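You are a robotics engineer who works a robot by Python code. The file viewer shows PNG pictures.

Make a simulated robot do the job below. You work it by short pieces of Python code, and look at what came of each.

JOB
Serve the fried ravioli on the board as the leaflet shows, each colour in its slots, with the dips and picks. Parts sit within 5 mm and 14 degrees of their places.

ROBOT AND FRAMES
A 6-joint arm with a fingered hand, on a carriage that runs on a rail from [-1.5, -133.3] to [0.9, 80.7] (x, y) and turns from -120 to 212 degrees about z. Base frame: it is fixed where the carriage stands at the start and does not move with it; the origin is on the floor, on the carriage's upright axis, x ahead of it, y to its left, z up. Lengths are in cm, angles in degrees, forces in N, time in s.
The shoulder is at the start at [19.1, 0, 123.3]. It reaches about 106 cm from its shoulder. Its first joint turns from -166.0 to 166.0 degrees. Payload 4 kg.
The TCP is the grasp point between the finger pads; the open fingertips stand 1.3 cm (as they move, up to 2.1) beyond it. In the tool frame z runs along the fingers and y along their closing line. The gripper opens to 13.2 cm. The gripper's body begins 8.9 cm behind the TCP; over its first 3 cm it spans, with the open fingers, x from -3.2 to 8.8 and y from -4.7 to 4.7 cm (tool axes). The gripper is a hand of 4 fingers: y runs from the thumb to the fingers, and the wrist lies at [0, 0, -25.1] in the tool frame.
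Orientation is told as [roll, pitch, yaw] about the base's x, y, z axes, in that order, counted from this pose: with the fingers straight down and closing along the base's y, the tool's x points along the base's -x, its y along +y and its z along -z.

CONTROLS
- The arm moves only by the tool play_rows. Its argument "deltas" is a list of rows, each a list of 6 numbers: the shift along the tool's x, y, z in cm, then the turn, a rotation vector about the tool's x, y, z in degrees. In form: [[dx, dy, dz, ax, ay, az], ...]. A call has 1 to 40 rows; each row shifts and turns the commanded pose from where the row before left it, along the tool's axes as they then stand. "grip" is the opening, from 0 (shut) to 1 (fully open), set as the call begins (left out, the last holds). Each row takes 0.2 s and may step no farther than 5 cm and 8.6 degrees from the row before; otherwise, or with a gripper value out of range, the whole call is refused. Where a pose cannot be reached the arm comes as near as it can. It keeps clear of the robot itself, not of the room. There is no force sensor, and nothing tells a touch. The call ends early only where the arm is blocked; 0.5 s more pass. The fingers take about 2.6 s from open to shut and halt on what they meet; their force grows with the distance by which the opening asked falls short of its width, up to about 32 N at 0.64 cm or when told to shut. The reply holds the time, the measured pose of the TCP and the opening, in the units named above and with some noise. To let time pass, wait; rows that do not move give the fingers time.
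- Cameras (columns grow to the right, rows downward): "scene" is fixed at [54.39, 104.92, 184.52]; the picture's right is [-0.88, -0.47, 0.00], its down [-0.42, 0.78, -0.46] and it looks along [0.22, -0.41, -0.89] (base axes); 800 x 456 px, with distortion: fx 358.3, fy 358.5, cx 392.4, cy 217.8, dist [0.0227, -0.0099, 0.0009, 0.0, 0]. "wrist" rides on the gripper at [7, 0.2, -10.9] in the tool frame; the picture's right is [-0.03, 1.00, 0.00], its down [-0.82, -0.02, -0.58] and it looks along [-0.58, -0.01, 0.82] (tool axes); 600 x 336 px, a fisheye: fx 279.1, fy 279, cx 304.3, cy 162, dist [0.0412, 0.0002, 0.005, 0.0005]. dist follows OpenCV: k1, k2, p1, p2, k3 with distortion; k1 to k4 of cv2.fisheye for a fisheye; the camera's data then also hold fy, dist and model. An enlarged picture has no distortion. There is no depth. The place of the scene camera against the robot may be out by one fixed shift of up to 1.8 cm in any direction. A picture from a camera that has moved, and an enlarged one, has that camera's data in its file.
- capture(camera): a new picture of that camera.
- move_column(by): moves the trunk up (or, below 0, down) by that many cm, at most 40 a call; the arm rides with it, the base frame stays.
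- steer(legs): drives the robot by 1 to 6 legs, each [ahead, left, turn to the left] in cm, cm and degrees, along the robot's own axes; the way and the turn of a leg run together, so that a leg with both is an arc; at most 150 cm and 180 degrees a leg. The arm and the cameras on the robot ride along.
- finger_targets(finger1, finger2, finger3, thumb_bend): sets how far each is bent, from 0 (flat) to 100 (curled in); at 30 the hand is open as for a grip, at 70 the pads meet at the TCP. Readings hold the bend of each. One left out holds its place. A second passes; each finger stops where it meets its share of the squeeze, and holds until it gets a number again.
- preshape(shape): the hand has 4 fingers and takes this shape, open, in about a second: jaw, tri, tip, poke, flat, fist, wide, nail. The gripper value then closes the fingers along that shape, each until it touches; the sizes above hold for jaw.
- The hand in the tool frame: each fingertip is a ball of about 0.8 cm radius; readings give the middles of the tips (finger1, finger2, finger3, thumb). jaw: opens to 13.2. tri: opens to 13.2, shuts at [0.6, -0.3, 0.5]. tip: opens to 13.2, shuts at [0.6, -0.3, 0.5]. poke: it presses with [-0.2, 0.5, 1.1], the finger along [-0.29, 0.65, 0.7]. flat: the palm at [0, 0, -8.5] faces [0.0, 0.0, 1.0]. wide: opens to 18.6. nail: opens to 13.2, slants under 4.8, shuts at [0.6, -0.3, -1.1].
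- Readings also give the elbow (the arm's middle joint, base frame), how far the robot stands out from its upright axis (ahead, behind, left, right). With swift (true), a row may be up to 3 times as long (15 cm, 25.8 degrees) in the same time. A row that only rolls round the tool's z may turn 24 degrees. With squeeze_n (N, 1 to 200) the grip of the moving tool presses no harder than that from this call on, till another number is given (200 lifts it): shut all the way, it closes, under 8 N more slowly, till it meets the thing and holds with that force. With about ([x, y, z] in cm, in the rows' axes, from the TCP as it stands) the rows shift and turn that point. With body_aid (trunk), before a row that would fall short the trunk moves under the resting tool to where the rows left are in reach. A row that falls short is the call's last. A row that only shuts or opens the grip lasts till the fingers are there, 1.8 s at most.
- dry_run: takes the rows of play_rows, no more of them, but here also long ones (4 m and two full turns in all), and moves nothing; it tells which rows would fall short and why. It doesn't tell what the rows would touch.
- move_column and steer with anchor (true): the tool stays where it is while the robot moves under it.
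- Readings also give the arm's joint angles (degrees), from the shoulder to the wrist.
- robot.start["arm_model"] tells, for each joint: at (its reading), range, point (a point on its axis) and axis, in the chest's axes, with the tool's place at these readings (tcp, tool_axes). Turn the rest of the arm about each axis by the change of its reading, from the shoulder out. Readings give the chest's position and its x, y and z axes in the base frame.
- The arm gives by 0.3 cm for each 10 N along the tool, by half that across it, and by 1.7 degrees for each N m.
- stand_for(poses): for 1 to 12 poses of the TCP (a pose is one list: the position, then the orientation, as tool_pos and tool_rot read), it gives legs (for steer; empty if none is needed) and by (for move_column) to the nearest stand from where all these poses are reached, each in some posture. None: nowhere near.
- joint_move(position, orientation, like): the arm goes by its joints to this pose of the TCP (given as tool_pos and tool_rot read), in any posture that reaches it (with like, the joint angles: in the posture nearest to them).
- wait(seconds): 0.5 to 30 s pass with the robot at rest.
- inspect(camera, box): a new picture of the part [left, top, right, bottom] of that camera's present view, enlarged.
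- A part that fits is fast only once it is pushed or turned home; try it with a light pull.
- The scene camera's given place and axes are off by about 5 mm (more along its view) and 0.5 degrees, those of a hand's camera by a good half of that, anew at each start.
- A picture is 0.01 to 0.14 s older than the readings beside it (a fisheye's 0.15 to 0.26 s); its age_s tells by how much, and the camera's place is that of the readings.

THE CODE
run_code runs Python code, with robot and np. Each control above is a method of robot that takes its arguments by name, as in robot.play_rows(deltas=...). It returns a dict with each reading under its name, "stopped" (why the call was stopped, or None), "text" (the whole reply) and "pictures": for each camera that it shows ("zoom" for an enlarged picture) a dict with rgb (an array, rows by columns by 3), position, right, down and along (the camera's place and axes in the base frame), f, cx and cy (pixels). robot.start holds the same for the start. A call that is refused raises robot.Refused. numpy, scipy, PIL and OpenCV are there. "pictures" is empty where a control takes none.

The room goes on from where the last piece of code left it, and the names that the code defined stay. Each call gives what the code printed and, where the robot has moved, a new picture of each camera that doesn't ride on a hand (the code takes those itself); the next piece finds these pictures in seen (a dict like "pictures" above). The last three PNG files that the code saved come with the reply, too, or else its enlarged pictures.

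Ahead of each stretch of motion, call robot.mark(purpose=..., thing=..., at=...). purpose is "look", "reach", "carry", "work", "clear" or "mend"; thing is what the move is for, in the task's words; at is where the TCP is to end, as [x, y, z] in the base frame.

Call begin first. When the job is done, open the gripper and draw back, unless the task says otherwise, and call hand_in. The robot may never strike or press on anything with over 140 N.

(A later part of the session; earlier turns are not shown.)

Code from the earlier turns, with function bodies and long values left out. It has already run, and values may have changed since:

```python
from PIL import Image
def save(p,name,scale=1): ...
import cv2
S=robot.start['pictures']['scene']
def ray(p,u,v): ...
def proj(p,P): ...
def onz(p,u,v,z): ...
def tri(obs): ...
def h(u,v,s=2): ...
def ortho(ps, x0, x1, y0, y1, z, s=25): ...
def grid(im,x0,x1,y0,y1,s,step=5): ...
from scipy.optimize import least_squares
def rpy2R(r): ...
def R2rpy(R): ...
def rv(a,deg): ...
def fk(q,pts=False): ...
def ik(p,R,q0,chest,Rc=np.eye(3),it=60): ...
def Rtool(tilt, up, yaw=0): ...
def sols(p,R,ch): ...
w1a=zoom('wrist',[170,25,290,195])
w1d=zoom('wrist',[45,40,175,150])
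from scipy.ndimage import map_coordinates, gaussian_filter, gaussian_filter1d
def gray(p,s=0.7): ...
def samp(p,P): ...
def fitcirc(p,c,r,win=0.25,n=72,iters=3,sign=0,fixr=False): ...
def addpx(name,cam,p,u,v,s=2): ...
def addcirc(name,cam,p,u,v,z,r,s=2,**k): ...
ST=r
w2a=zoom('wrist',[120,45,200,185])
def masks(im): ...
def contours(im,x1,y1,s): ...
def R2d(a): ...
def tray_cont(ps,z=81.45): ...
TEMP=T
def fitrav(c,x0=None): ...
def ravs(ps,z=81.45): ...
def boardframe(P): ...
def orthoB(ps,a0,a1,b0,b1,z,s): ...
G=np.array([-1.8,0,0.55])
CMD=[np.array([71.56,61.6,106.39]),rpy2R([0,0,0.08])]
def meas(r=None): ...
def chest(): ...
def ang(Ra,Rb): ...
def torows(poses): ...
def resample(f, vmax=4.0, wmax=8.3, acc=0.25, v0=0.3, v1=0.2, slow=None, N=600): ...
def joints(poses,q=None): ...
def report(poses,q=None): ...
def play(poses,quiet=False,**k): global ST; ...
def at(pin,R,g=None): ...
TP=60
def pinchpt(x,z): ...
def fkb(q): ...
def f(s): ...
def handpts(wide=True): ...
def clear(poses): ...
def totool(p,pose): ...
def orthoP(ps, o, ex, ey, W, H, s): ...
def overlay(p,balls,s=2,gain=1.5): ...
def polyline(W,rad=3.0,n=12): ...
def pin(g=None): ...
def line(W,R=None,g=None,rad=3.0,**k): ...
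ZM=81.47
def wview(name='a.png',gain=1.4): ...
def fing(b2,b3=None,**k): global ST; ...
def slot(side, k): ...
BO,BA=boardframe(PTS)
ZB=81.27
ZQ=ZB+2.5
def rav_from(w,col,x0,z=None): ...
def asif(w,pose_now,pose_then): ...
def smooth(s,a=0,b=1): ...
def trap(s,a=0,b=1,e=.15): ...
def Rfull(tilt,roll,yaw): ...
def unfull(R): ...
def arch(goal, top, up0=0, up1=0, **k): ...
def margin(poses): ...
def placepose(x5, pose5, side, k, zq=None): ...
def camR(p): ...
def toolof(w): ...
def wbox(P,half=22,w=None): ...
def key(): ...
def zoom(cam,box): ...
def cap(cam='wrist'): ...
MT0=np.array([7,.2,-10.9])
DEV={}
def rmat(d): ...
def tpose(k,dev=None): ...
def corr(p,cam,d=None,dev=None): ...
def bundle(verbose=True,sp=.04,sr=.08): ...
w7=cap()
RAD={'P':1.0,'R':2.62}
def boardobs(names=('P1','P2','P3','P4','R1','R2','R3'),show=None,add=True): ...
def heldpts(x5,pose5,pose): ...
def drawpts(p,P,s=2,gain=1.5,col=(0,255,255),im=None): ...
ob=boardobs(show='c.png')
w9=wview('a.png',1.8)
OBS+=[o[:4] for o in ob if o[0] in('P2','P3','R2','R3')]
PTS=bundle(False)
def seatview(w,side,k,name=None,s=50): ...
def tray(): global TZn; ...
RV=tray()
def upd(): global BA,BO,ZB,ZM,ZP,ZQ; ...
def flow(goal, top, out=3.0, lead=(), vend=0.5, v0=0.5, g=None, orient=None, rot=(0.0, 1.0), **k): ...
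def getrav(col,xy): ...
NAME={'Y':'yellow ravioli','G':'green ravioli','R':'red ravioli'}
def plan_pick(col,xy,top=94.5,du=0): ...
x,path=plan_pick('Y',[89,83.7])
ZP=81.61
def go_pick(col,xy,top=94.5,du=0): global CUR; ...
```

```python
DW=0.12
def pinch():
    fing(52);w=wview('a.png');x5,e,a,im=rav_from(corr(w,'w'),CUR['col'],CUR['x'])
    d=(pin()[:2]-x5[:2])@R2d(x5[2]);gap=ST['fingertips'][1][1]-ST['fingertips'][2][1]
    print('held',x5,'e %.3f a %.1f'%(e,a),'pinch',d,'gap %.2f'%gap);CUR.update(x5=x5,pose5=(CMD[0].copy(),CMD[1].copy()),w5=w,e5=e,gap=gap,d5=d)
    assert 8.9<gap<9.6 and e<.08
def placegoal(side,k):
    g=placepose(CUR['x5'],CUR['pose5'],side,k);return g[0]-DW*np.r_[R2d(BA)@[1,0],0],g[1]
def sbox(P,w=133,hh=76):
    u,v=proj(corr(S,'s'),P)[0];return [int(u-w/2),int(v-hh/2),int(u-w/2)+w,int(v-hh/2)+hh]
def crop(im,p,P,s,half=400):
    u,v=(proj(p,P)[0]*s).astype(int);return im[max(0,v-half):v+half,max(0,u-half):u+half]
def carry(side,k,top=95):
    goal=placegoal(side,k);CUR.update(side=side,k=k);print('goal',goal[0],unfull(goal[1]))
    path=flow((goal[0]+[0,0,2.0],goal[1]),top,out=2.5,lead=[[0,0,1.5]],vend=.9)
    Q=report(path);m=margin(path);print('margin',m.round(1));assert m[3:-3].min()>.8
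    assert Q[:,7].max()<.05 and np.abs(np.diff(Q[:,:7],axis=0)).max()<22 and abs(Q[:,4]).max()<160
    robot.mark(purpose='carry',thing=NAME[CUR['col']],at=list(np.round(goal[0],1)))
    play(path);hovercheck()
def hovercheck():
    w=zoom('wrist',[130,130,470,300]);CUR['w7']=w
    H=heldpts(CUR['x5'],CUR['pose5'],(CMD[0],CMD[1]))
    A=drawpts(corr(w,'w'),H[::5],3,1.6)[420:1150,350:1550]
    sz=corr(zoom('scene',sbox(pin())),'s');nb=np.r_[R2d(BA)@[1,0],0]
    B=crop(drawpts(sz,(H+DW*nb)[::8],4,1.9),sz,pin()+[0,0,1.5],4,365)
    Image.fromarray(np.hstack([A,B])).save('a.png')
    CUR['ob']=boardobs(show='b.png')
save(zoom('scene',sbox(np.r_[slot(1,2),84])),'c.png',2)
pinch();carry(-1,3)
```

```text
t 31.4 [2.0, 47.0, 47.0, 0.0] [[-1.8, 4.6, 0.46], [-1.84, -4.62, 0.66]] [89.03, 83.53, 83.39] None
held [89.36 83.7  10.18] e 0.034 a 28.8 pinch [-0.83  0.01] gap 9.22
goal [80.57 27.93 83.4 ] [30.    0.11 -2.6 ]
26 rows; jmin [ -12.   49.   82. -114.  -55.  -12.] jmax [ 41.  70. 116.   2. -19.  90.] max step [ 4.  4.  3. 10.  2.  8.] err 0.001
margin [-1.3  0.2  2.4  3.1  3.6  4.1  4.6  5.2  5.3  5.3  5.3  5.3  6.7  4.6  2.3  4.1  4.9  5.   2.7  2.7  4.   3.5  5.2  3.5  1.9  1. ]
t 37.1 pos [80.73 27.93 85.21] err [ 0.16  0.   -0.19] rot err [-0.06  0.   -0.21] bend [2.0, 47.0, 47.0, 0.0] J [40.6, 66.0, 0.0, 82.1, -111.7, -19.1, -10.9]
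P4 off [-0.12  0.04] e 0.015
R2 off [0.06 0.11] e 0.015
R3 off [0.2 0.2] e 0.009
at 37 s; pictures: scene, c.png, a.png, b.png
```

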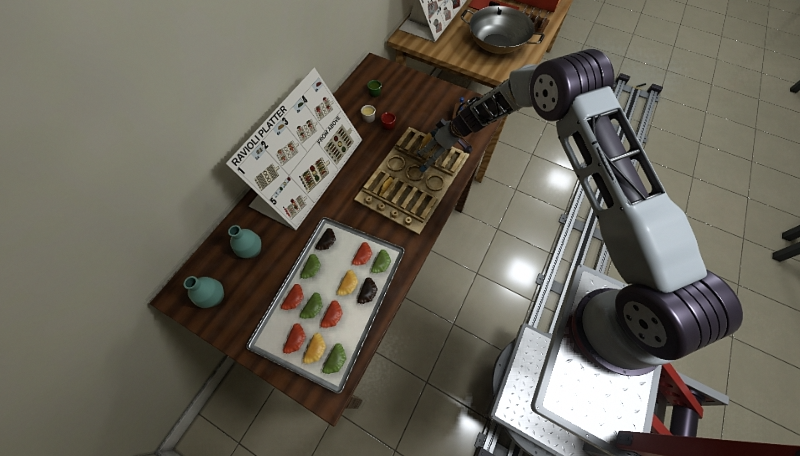

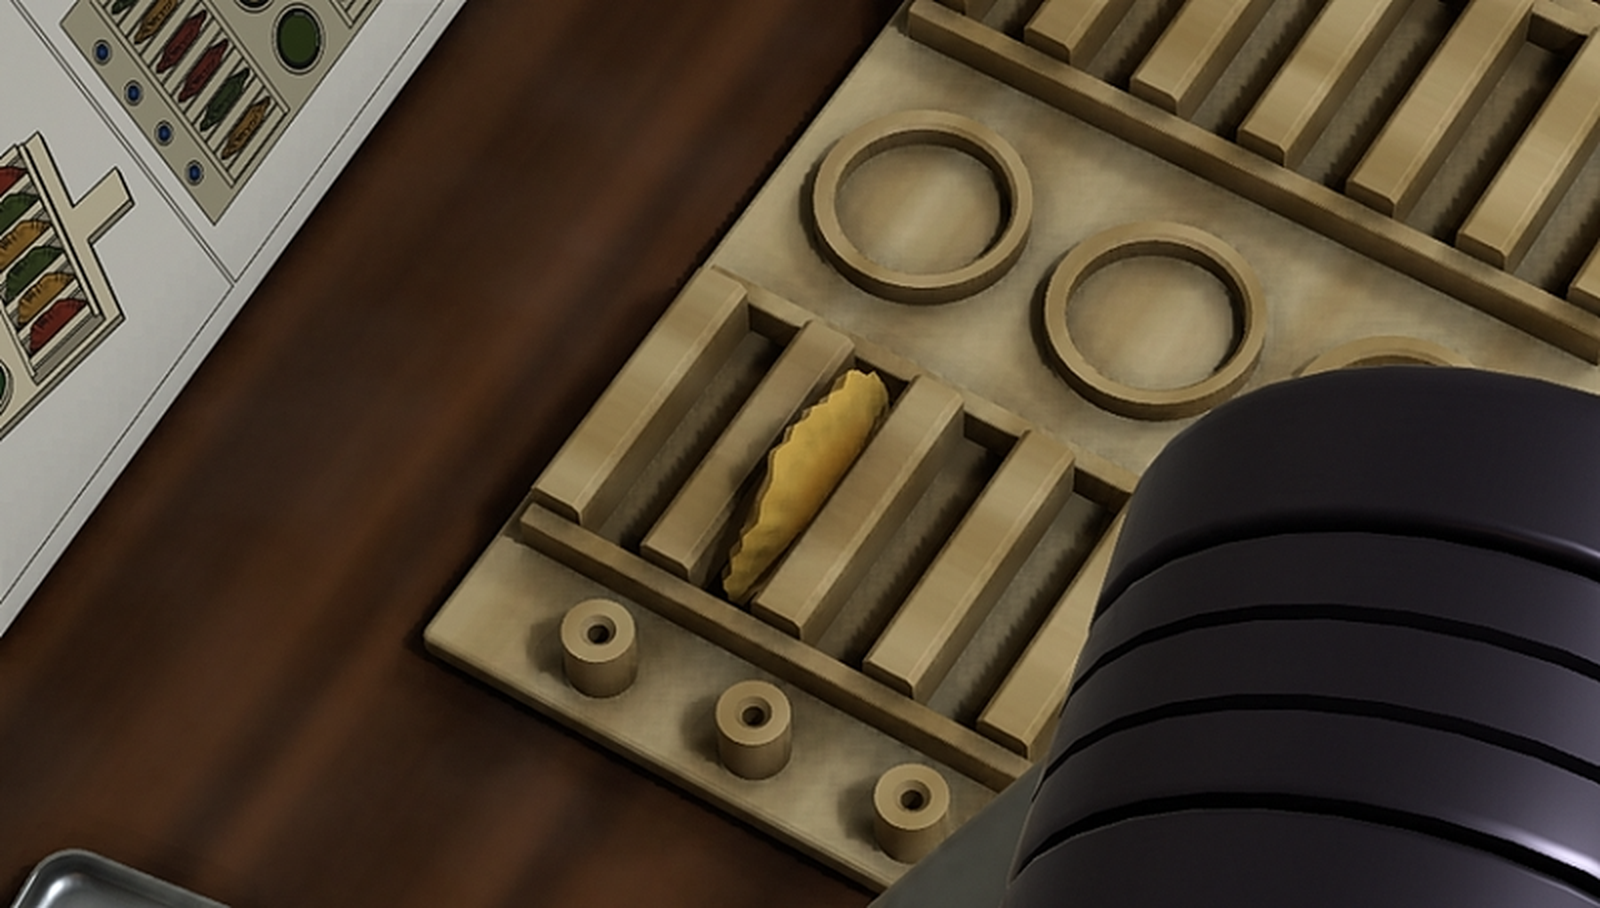

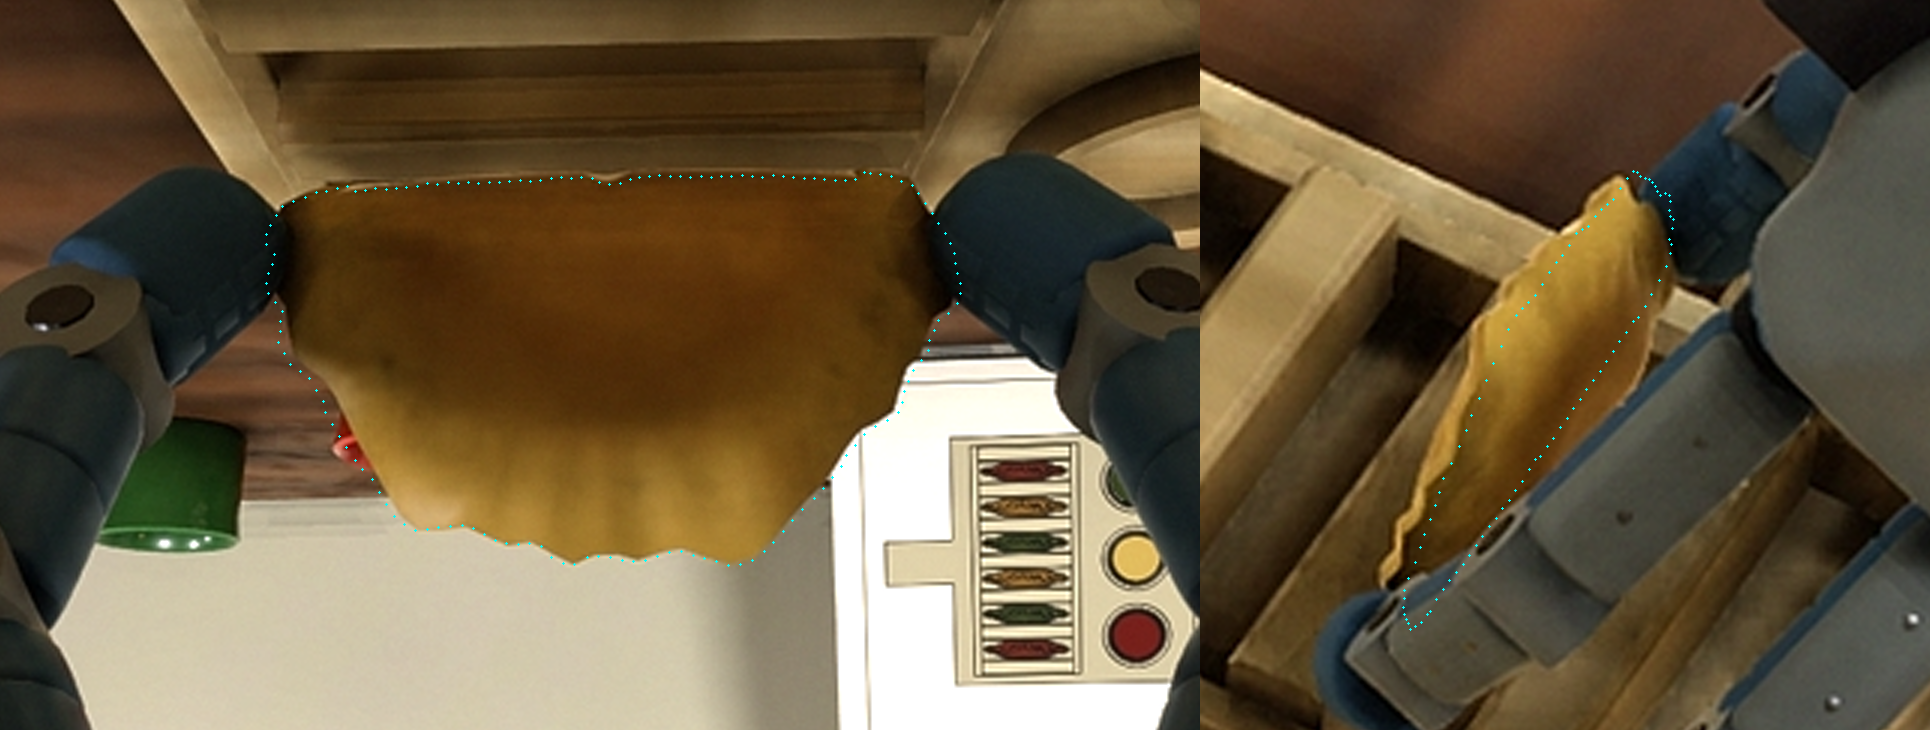

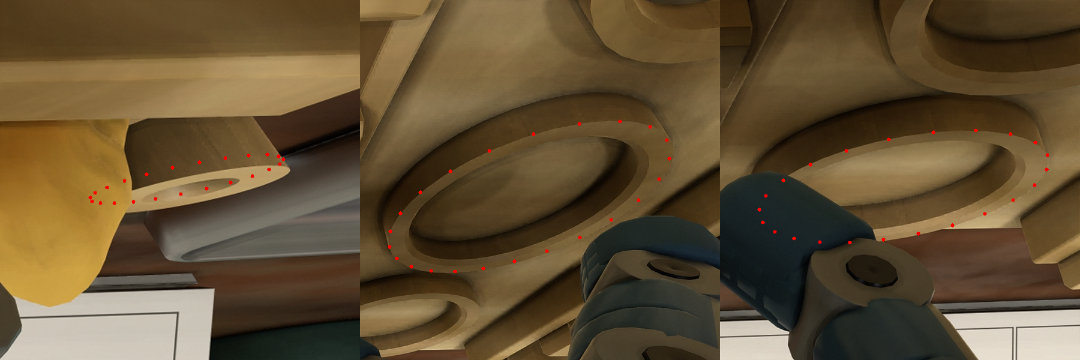

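```python
def seated(side,k):
    eu=np.r_[R2d(BA)@[0,1],0];return np.r_[slot(side,k),ZB]-TEMP[:,1:2]*eu-TEMP[:,0:1]*np.array([0,0,1.])
def rimview(sz,H,half=300):
    nb=np.r_[R2d(BA)@[1,0],0];Hh=H[H[:,2]>H[:,2].min()+1.5][::6]
    im=drawpts(sz,Hh,6,1.6);im=drawpts(sz,Hh+.3*nb,6,im=im,col=(255,0,255))
    return crop(im,sz,Hh.mean(0)-[0,0,1],6,450)
sz=corr(zoom('scene',sbox(np.r_[slot(1,2),84])),'s');A=rimview(sz,seated(1,2))
nb=np.r_[R2d(BA)@[1,0],0];H=heldpts(CUR['x5'],CUR['pose5'],(CMD[0],CMD[1]))+DW*nb
sz=corr(zoom('scene',sbox(pin())),'s');B=rimview(sz,H)
Image.fromarray(np.hstack([A,B])).save('a.png')
print(((H[:,:2]-BO)@R2d(BA)).mean(0))
# rib edges as seen from the wrist
w=corr(zoom('wrist',[130,0,470,200]),'w');P=[]
for a in (-7.2,-3.6,0,3.6):
    for da in (-.6,.6):
        for b in np.linspace(-14.85,-6.05,23): P.append(np.r_[BO+R2d(BA)@[a+da,b],PTS['P2'][2]-.03])
Image.fromarray(drawpts(w,np.array(P),3,1.8)[300:1400]).save('b.png')
```

```text
[  1.8  -10.47]
at 37 s; pictures: a.png, b.png
```

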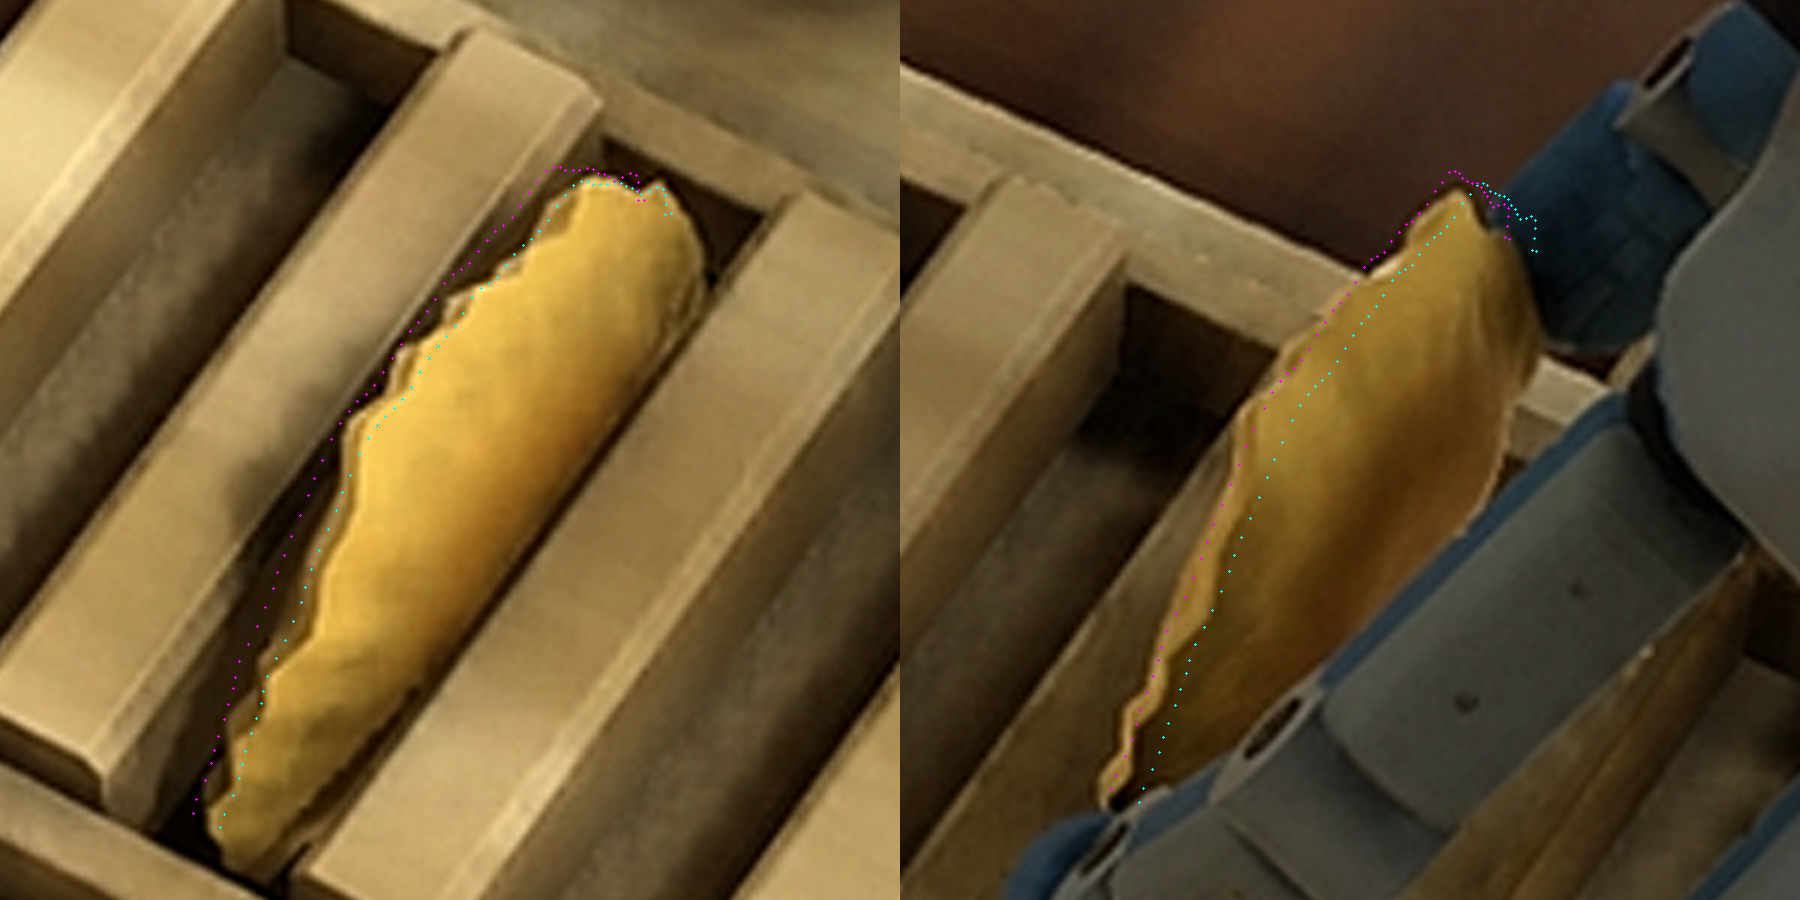

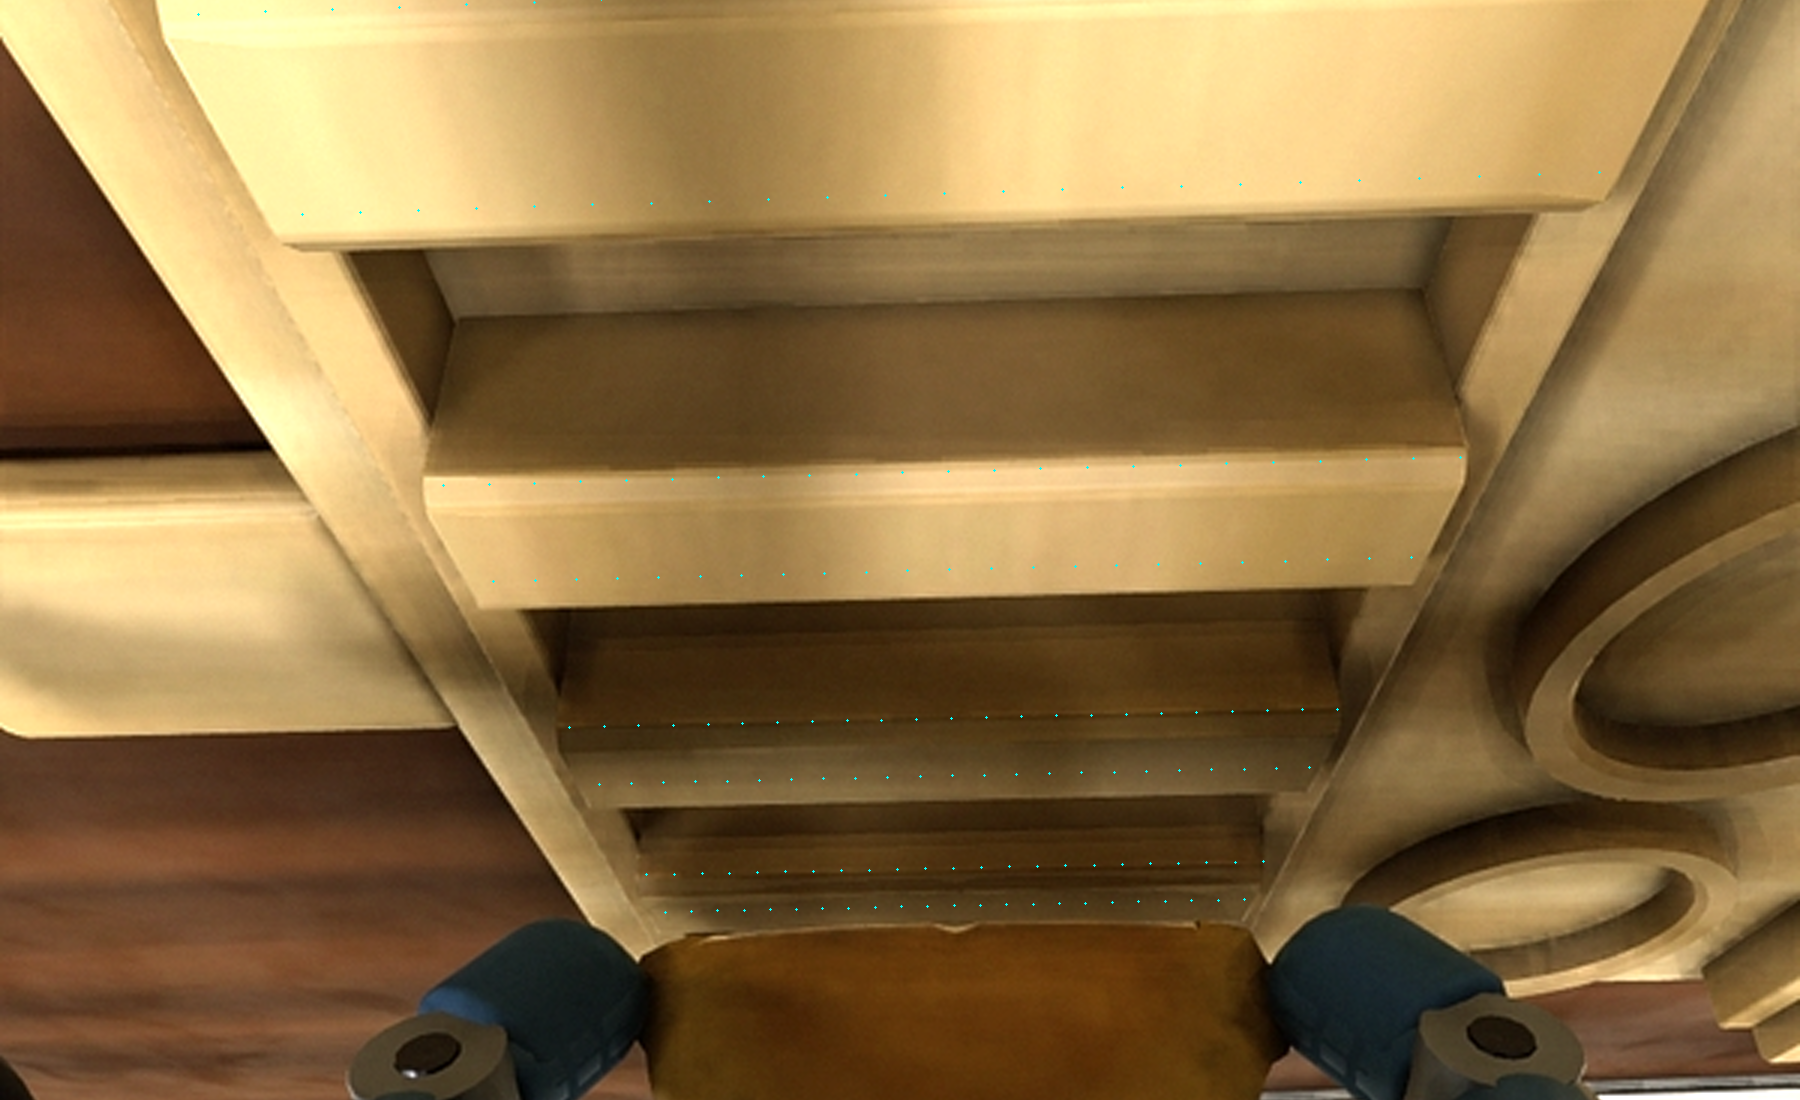

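```python
BM=dict(zr=0.0,zf=-2.07,zl=-0.7,b0=6.05,b1=14.85,hw=.6,hb=.8,rw=.6)
FILLED={(1,2)}
def B2W(P): P=np.asarray(P,float);return np.c_[P[:,:2]@R2d(BA).T+BO,P[:,2]+PTS['P2'][2]]
def model_edges(m):
    E=[]  # point, tangent, polarity direction (toward the brighter side) or zero
    for sd in(1,-1):
        for a in np.arange(-10.8,10.9,3.6):
            for b in np.linspace(m['b0']+.4,m['b1']-.4,12):
                E.append((a+m['hw'],sd*b,m['zr'],0,1,0,-1,0,0,0))
                E.append((a-m['hb'],sd*b,m['zf'],0,1,0,-1,0,0,1))
            for da in(-.35,0,.35):
                E.append((a+da,sd*m['b0'],m['zr'],1,0,0,0,0,0,2));E.append((a+da,sd*m['b1'],m['zr'],1,0,0,0,0,0,2))
            if a<10:
                for da in(1.3,1.8,2.3):
                    E.append((a+da,sd*m['b0'],m['zl'],1,0,0,0,-sd,0,3));E.append((a+da,sd*m['b1'],m['zl'],1,0,0,0,sd,0,3))
    for n in('P1','P2','P3','P4','R1','R2','R3'):
        c=np.r_[(PTS[n][:2]-BO)@R2d(BA),PTS[n][2]-PTS['P2'][2]];r=RAD[n[0]]
        for t in np.linspace(0,2*np.pi,20 if r<2 else 36,endpoint=False):
            E.append((c[0]+r*np.cos(t),c[1]+r*np.sin(t),c[2],-np.sin(t),np.cos(t),0,-np.cos(t),-np.sin(t),0,4))
    E=np.array(E);Rz=rv([0,0,1],BA);return B2W(E[:,:3]),E[:,3:6]@Rz.T,E[:,6:9]@Rz.T,E[:,9].astype(int)
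def visible(P,o,k=None,spheres=()):
    t=np.linspace(0,1,160)[None,:,None];d=o-P;L=np.linalg.norm(d,axis=1)[:,None,None];Q=P[:,None]+d/L*(.12+t*np.minimum(L-.5,14))
    B=(Q[...,:2]-BO)@R2d(BA);a,b,z=B[...,0],B[...,1],Q[...,2]-PTS['P2'][2]
    da=abs((a+1.8)%3.6-1.8);inb=(abs(b)>6.1)&(abs(b)<14.8)
    hit=(abs(a)<11.6)&inb&(z<-.06)&(da<.75)&(da<.55-z)
    hit|=(abs(a)<11.6)&(((abs(b)>5.5)&(abs(b)<6.0))|((abs(b)>14.9)&(abs(b)<15.4)))&(z<-.8)
    for aa in(-7.5,-2.5,2.5,7.5): hit|=(np.hypot(a-aa,b-17.76)<1)&(z<-.05)
    for sd,kk in FILLED: hit|=(abs(a-(9-3.6*(kk-1)))<1.)&(abs(b-10.45*sd)<4.5-np.clip(z+.6,0,9)*.7)&(z<2.9)
    vis=~hit.any(1)
    for c,r in spheres:
        u=-d/L[:,0];tt=((c-o)*u).sum(1);vis&=~((np.linalg.norm(o+u*tt[:,None]-c,axis=1)<r)&(tt<L[:,0,0])&(tt>0))
    return vis
def handspheres(pose,held=None):
    t,R=pose;sp=[]
    for s in(1,-1):
        for u in np.linspace(0,1,12):
            sp.append((t+R@[1.8,s*(3.2+7*u+.8*np.sin(np.pi*u)),-8.5+7.25*u],1.5));sp.append((t+R@[-1.8,s*(3.2+1.9*u+1.5*np.sin(np.pi*u)),-8.5+9.05*u],1.45))
    if held is not None:
        c=held.mean(0)
        for q in held[::40]: sp.append((q,.6));sp.append(((q+c)/2,1.3))
    return sp
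def edge_meas(p,P,T,N,win):
    # returns pixel points on the found edges and weights
    uv=proj(p,P);tv=proj(p,P+.05*T)-uv;tv/=np.linalg.norm(tv,axis=1,keepdims=True)+1e-9;nv=np.stack([-tv[:,1],tv[:,0]],1)
    pol=np.sign(((proj(p,P+.05*N)-uv)*nv).sum(1))*(np.abs(N).sum(1)>0)
    d=ray(p,uv[:,0],uv[:,1]);d2=ray(p,*(uv+nv).T);sc=np.linalg.norm(d2-d,axis=1)*np.linalg.norm(P-p['position'],axis=1)  # cm per px
    t=np.linspace(-1,1,41)[None,:]*(win/sc)[:,None];g=np.log(gray(p).sum(-1)+15);V=0
    for o in(-3,-1.5,0,1.5,3):
        q=uv[:,None]+nv[:,None]*t[...,None]+o*tv[:,None];V=V+map_coordinates(g,[q[...,1],q[...,0]],order=1,cval=np.nan)/5
    Gd=np.gradient(V,axis=1)/np.gradient(t,axis=1);Gd=np.where(pol[:,None]==0,abs(Gd),Gd*pol[:,None]);ok=~np.isnan(Gd).any(1);Gd=np.nan_to_num(Gd)
    k=Gd.argmax(1);i=np.arange(len(P));ok&=(k>0)&(k<40)&(Gd[i,k]>.015)
    return uv+nv*t[i,k][:,None],nv,sc,ok,np.clip(Gd[i,k]/.06,0,1)
def resect(pics,k,held=None,show=None,fitm=False,verbose=True):
    dev=DEV.get(k,np.zeros(6)).copy();m=dict(BM);mk=['zr','zf','zl','b0','b1','hw'] if fitm else []
    sph=handspheres(tpose(k,dev),held)
    for win in(.4,.25,.12,.08):
        P,T,N,K=model_edges(m);M=[]
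        for p in pics:
            c=corr(p,'w',dev=dev);uv=proj(c,P);hh,ww=p['rgb'].shape[:2]
            v=((P-c['position'])@c['along']>1)&(uv>4).all(1)&(uv[:,0]<ww-4)&(uv[:,1]<hh-4)&(np.linalg.norm(P-c['position'],axis=1)<(45 if fitm else 26))
            Pt=(P-c['position'])@tpose(k,dev)[1];v&=Pt[:,0]>-3.2*Pt[:,2]
            ii=np.where(v)[0];ii=ii[visible(P[ii],c['position'],spheres=sph)]
            if len(ii)==0: continue
            q,nv,sc,ok,w=edge_meas(c,P[ii],T[ii],N[ii],win);M.append((p,ii[ok],q[ok],nv[ok],sc[ok],w[ok]))
        def f(x,det=False):
            PP=model_edges({**m,**dict(zip(mk,x[6:]))})[0] if mk else P
            r=np.concatenate([((proj(corr(p,'w',dev=x[:6]),PP[ii])-q)*nv).sum(1)*sc*(1 if det else w) for p,ii,q,nv,sc,w in M])
            return r if det else np.r_[r/.04,x[:3]/.2,x[3:6]/.25]
        s=least_squares(f,np.r_[dev,[m[n] for n in mk]],loss='cauchy',f_scale=1,diff_step=None);dev=s.x[:6];m.update(zip(mk,s.x[6:]))
    r=f(s.x,True);sd=np.sqrt(np.diag(np.linalg.pinv(s.jac.T@s.jac)))
    if verbose: print('resect',k,dev,'sd',sd[:3],'n',len(r),'med %.3f'%np.median(abs(r)),{n:round(float(m[n]),3) for n in mk})
    if show:
        p,ii=M[0][:2];Image.fromarray(drawpts(corr(p,'w',dev=dev),model_edges(m)[0][ii],3,1.6,(255,0,0))).save(show)
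    return dev,m
FILLED=set()
for pics,k in (([w1a,w1d,w2a],1),([w7],7)): resect(pics,k,fitm=True,show='a.png');print(DEV[k])
FILLED={(1,2)}
def hoverpics(): return [zoom('wrist',b) for b in([190,0,410,170],[40,0,220,170],[380,0,560,170])]
hp=hoverpics();H=heldpts(CUR['x5'],CUR['pose5'],(CMD[0],CMD[1]));dev,m=resect(hp,key(),H,show='b.png',fitm=True)
print('reading',meas()[0]-CMD[0],'camera',hp[0]['position']-CMD[0]-CMD[1]@MT0)
```

```text
Traceback (most recent call last):
  File "code45", line 76, in <module>
    for pics,k in (([w1a,w1d,w2a],1),([w7],7)): resect(pics,k,fitm=True,show='a.png');print(DEV[k])
                                                ~~~~~~^^^^^^^^^^^^^^^^^^^^^^^^^^^^^^^
  File "code45", line 62, in resect
    ii=np.where(v)[0];ii=ii[visible(P[ii],c['position'],spheres=sph)]
                            ~~~~~~~^^^^^^^^^^^^^^^^^^^^^^^^^^^^^^^^^
  File "code45", line 22, in visible
    t=np.linspace(0,1,160)[None,:,None];d=o-P;L=np.linalg.norm(d,axis=1)[:,None,None];Q=P[:,None]+d/L*(.12+t*np.minimum(L-.5,14))
                                                                                                  ~~~^^~~~~~~~~~~~~~~~~~~~~~~~~~~
ValueError: operands could not be broadcast together with shapes (320,320,3) (320,160,1)
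at 37 s; pictures: none, as the robot has not moved
```

```python
def visible(P,o,k=None,spheres=()):
    if len(P)==0: return np.zeros(0,bool)
    t=np.linspace(0,1,160)[None,:,None];d=o-P;L=np.linalg.norm(d,axis=1);dn=d/L[:,None];Q=P[:,None]+dn[:,None]*(.12+t*np.minimum(L-.5,14)[:,None,None])
    B=(Q[...,:2]-BO)@R2d(BA);a,b,z=B[...,0],B[...,1],Q[...,2]-PTS['P2'][2]
    da=abs((a+1.8)%3.6-1.8);inb=(abs(b)>6.1)&(abs(b)<14.8)
    hit=(abs(a)<11.6)&inb&(z<-.06)&(da<.75)&(da<.55-z)
    hit|=(abs(a)<11.6)&(((abs(b)>5.5)&(abs(b)<6.0))|((abs(b)>14.9)&(abs(b)<15.4)))&(z<-.8)
    for aa in(-7.5,-2.5,2.5,7.5): hit|=(np.hypot(a-aa,b-17.76)<1)&(z<-.05)
    for sd,kk in FILLED: hit|=(abs(a-(9-3.6*(kk-1)))<1.)&(abs(b-10.45*sd)<4.5-np.clip(z+.6,0,9)*.7)&(z<2.9)
    vis=~hit.any(1)
    for c,r in spheres:
        u=-dn;tt=((c-o)*u).sum(1);vis&=~((np.linalg.norm(o+u*tt[:,None]-c,axis=1)<r)&(tt<L)&(tt>0))
    return vis
FILLED=set()
for pics,k in (([w1a,w1d,w2a],1),([w7],7)): resect(pics,k,fitm=True,show='a.png');print(DEV[k])
FILLED={(1,2)}
def hoverpics(): return [zoom('wrist',b) for b in([190,0,410,170],[40,0,220,170],[380,0,560,170])]
hp=hoverpics();H=heldpts(CUR['x5'],CUR['pose5'],(CMD[0],CMD[1]));dev,m=resect(hp,key(),H,show='b.png',fitm=True)
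print('reading',meas()[0]-CMD[0],'camera',hp[0]['position']-CMD[0]-CMD[1]@MT0)
```

```text
resect 1 [-0.01  0.04 -0.03  0.02 -0.01  0.13] sd [0.04 0.04 0.04] n 474 med 0.014 {'zr': -0.054, 'zf': -1.946, 'zl': -0.847, 'b0': 5.964, 'b1': 14.821, 'hw': 0.858}
[-0.01  0.05 -0.03  0.01 -0.02  0.12]
resect 7 [-0.03 -0.13  0.05  0.15 -0.1   0.01] sd [0.01 0.01 0.01] n 246 med 0.014 {'zr': 0.216, 'zf': -1.818, 'zl': -0.582, 'b0': 6.059, 'b1': 14.835, 'hw': 0.653}
[-0.03 -0.11  0.01  0.    0.01 -0.06]
resect 10 [ 0.08  0.   -0.12 -0.    0.09  0.02] sd [0.03 0.03 0.03] n 166 med 0.006 {'zr': 0.207, 'zf': -1.944, 'zl': -0.563, 'b0': 6.094, 'b1': 14.93, 'hw': 0.684}
reading [ 0.16  0.   -0.19] camera [ 0.21 -0.   -0.3 ]
at 37 s; pictures: a.png, b.png
```

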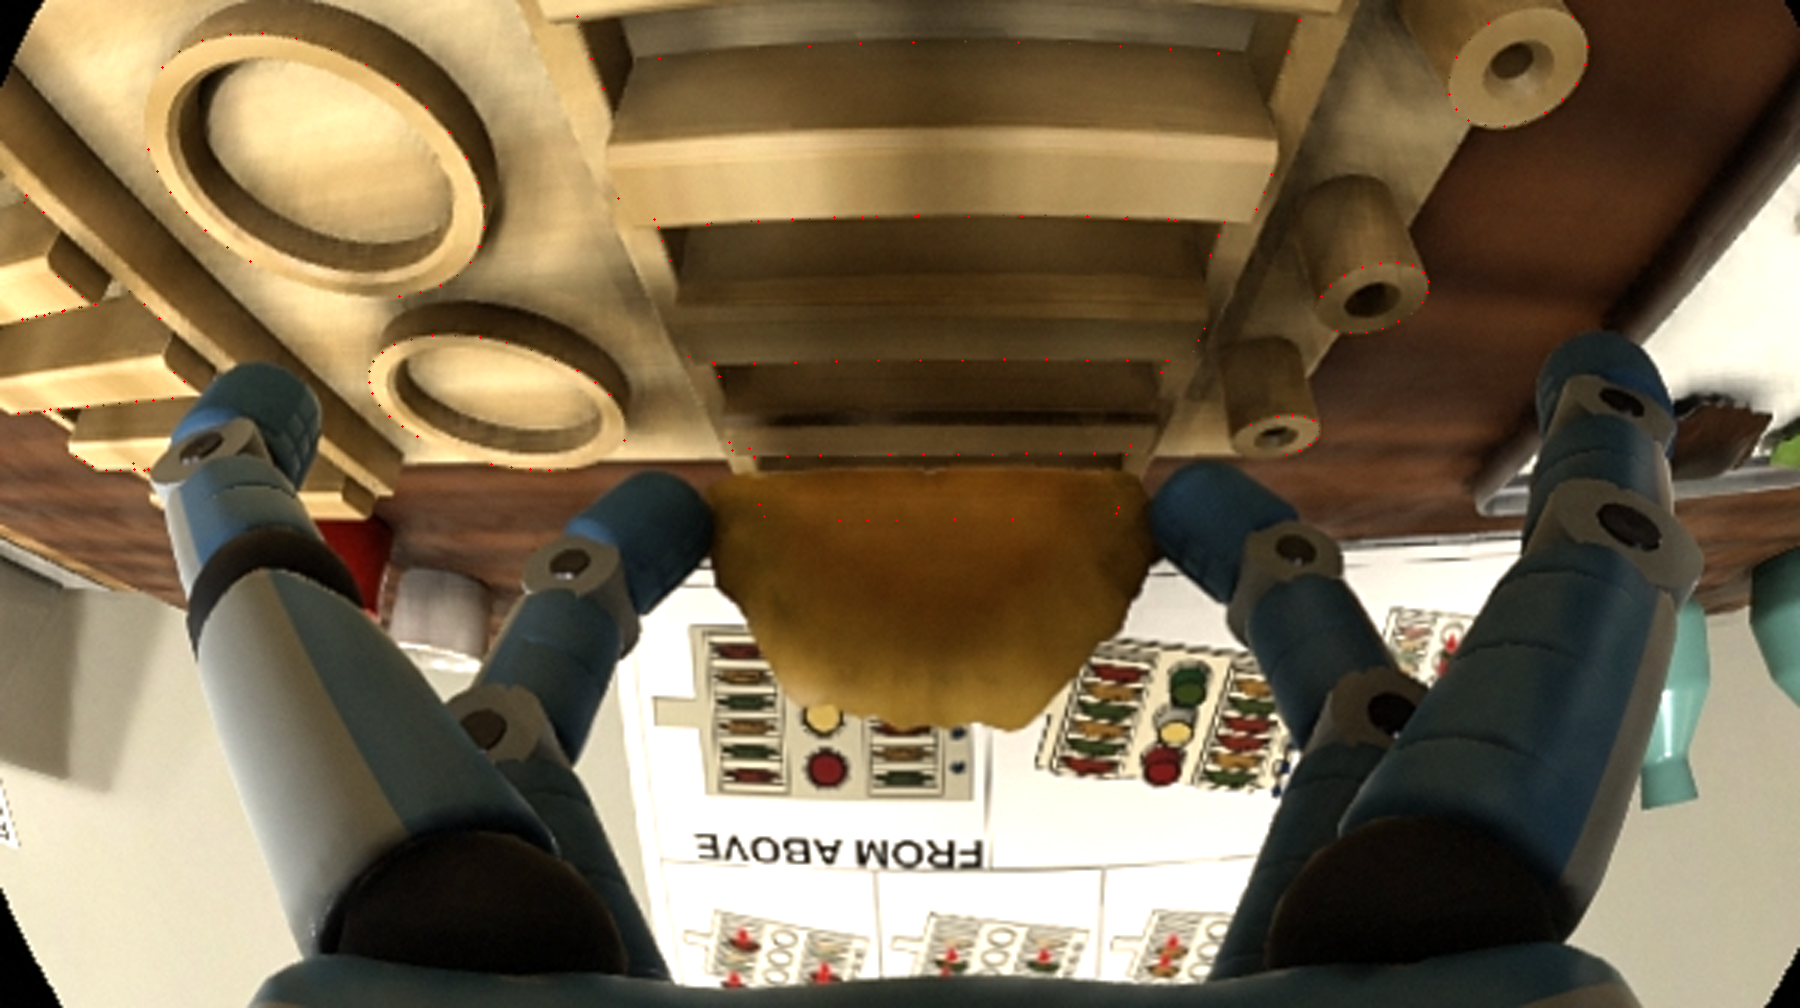

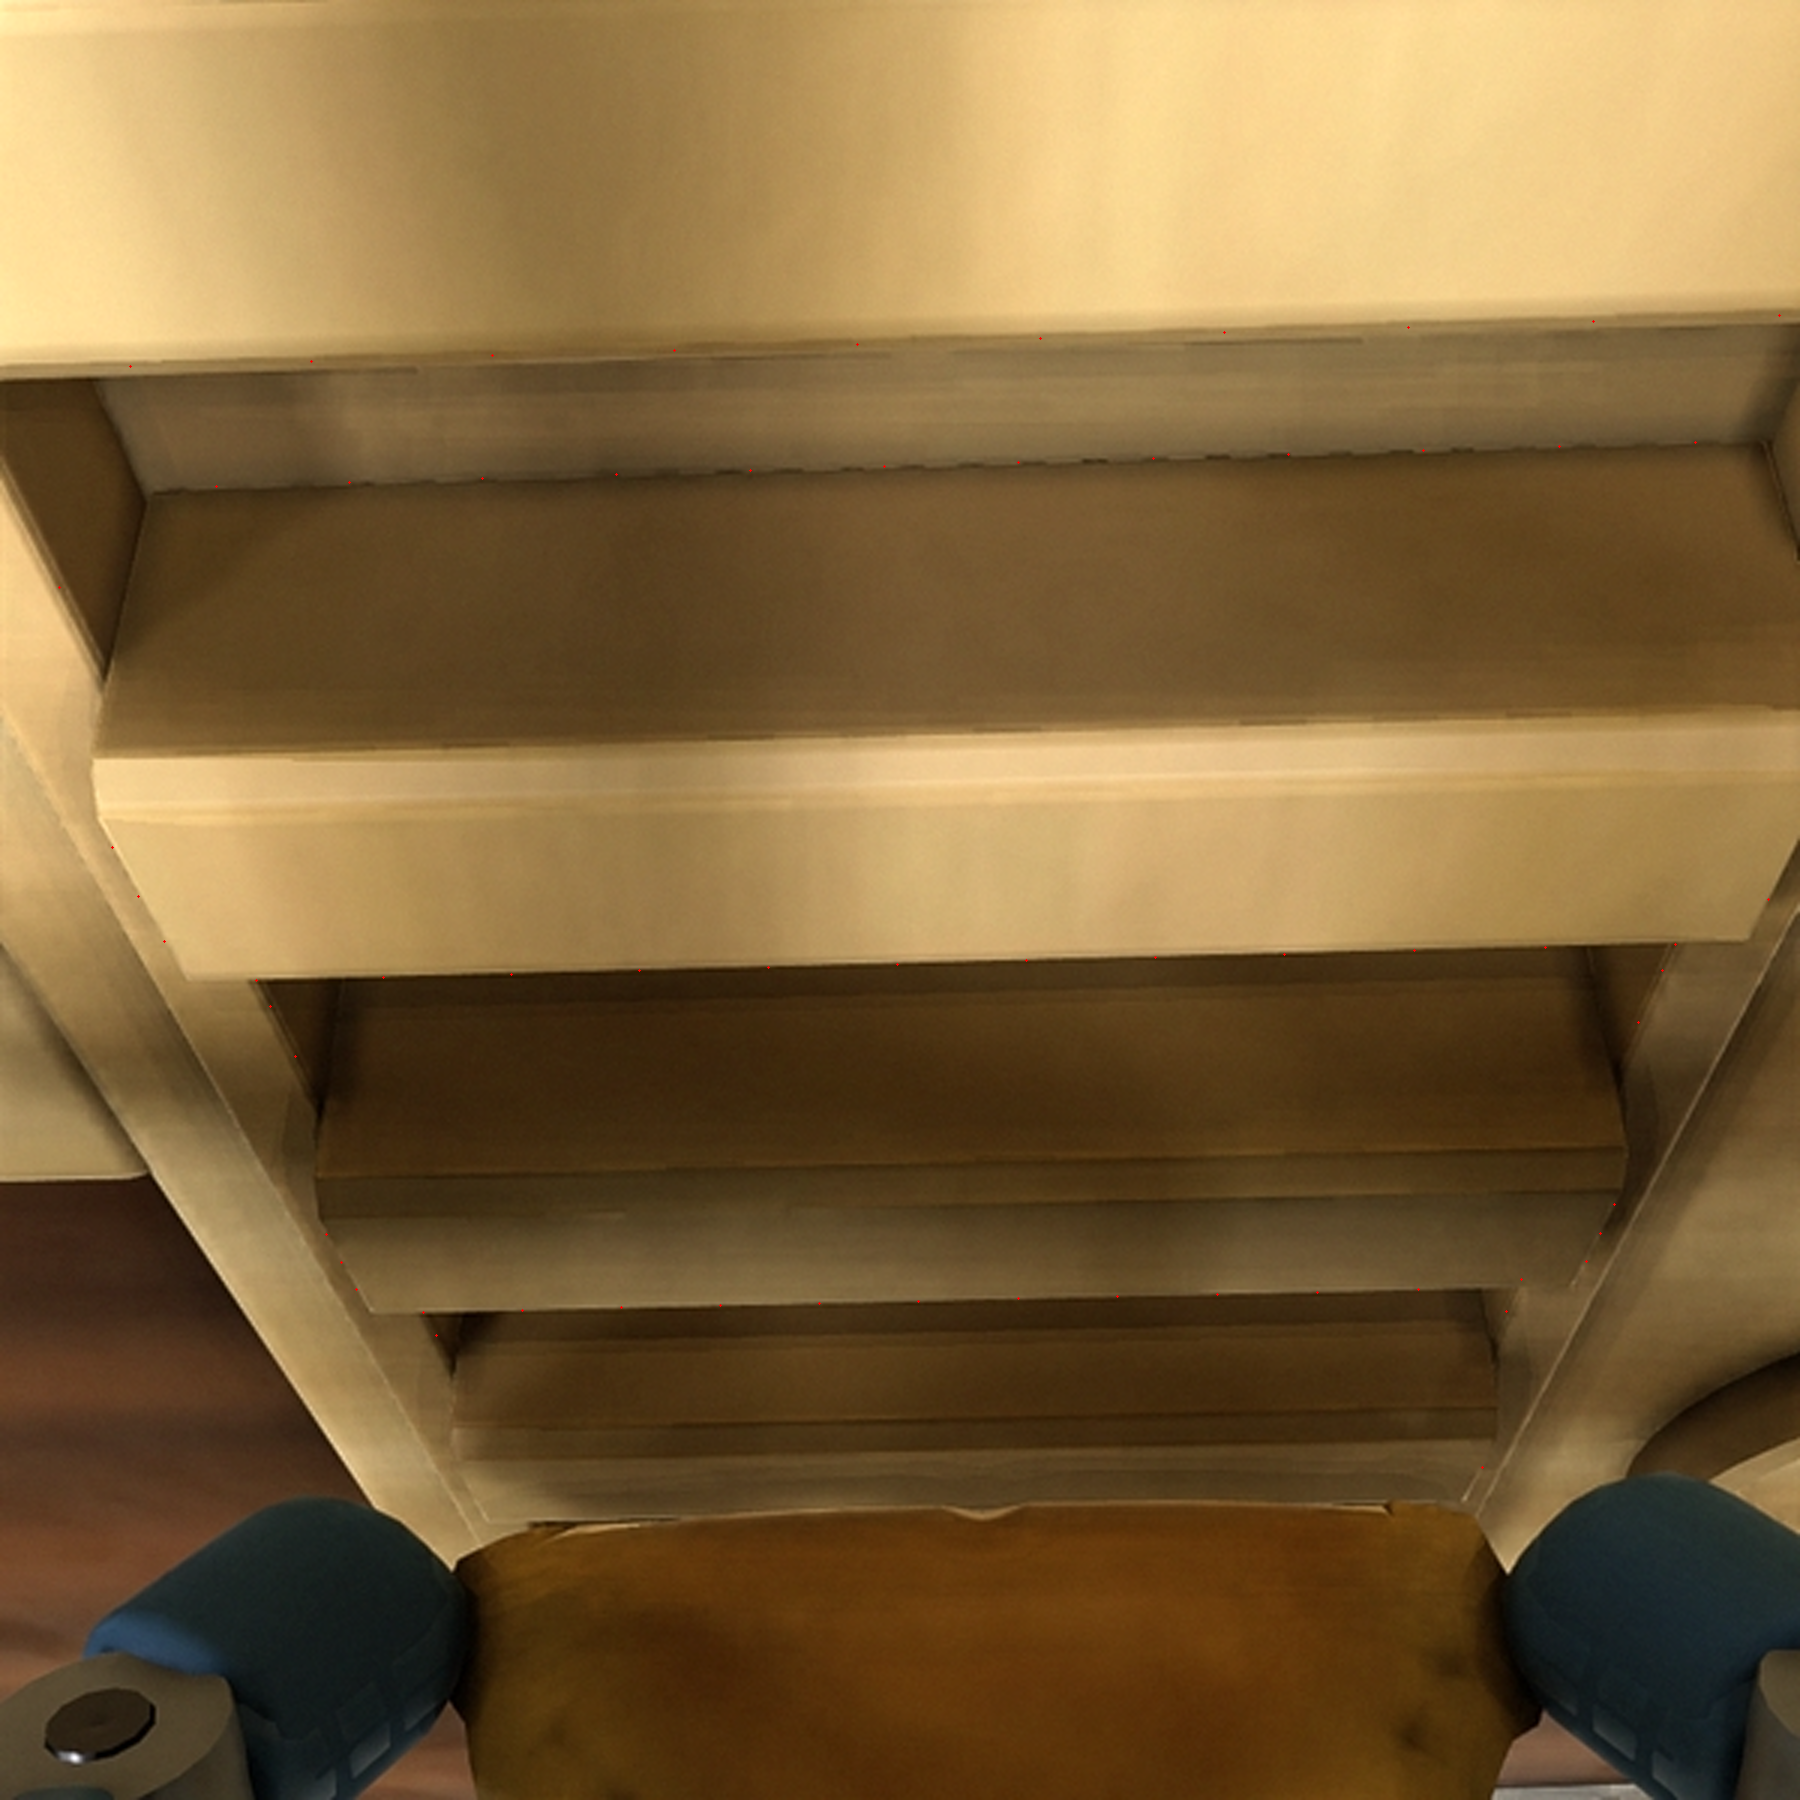

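```python
BM.update(zr=.2,zf=-1.95,zl=-.58,b0=6.06,b1=14.87,hw=.67)
ZB=PTS['P2'][2]-2.0;ZQ=ZB+2.58;DW=0.2
def locate(show=None):
    H=heldpts(CUR['x5'],CUR['pose5'],(CMD[0],CMD[1]));k=key();DEV[k]=resect(hoverpics(),k,H,show=show)[0]
    print('  reading',meas()[0]-CMD[0]);return DEV[k]
def insert(dx=0):
    dv=DEV[key()];goal=placegoal(CUR['side'],CUR['k']);tgt=(goal[0]-dv[:3]+[dx,0,0],rmat(-dv[3:])@goal[1]);print('shift',tgt[0]-CMD[0]);assert np.abs(dv[:3]).max()<.45
    Pq=tgt[0]+tgt[1]@G;play(line([Pq+[0,0,1.1],Pq],tgt[1],rad=.6,vmax=.65,v0=.6,v1=.4))
    w=zoom('wrist',[130,130,470,300]);H=heldpts(CUR['x5'],CUR['pose5'],(CMD[0],CMD[1]));CUR['A']=drawpts(corr(w,'w',dev=np.zeros(6)),H[::5],3,1.7)[420:1150,350:1550]
    Image.fromarray(CUR['A']).save('a.png');locate()
def release():
    robot.mark(purpose='clear',thing=NAME[CUR['col']],at=list(np.round(CMD[0]+[0,0,3],1)))
    fing(44.3);FILLED.add((CUR['side'],CUR['k']));k=key();old=DEV[k].copy();DEV[k]=resect(hoverpics(),k)[0];print('moved on release',(DEV[k]-old)[:3])
    w=corr(zoom('wrist',[130,130,470,300]),'w');B=seatview(w,CUR['side'],CUR['k'],s=122)[:730]
    Image.fromarray(np.vstack([CUR['A'],B[:,:1200]])).save('a.png')
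locate();insert()
```

```text
resect 10 [ 0.1   0.04 -0.15 -0.07 -0.04 -0.1 ] sd [0.01 0.01 0.01] n 162 med 0.007 {}
  reading [ 0.16  0.   -0.19]
shift [-0.18 -0.04 -1.69]
t 38.3 pos [80.53 27.76 83.69] err [ 0.14 -0.13 -0.01] rot err [-0.12  0.06  0.19] bend [2.0, 47.0, 47.0, 0.0] J [40.8, 67.8, 0.0, 81.1, -109.9, -19.2, -13.4]
resect 11 [ 0.22 -0.03  0.05 -0.08 -0.06  0.29] sd [0.01 0.01 0.01] n 145 med 0.008 {}
  reading [ 0.14 -0.13 -0.01]
at 38 s; pictures: scene, a.png
```

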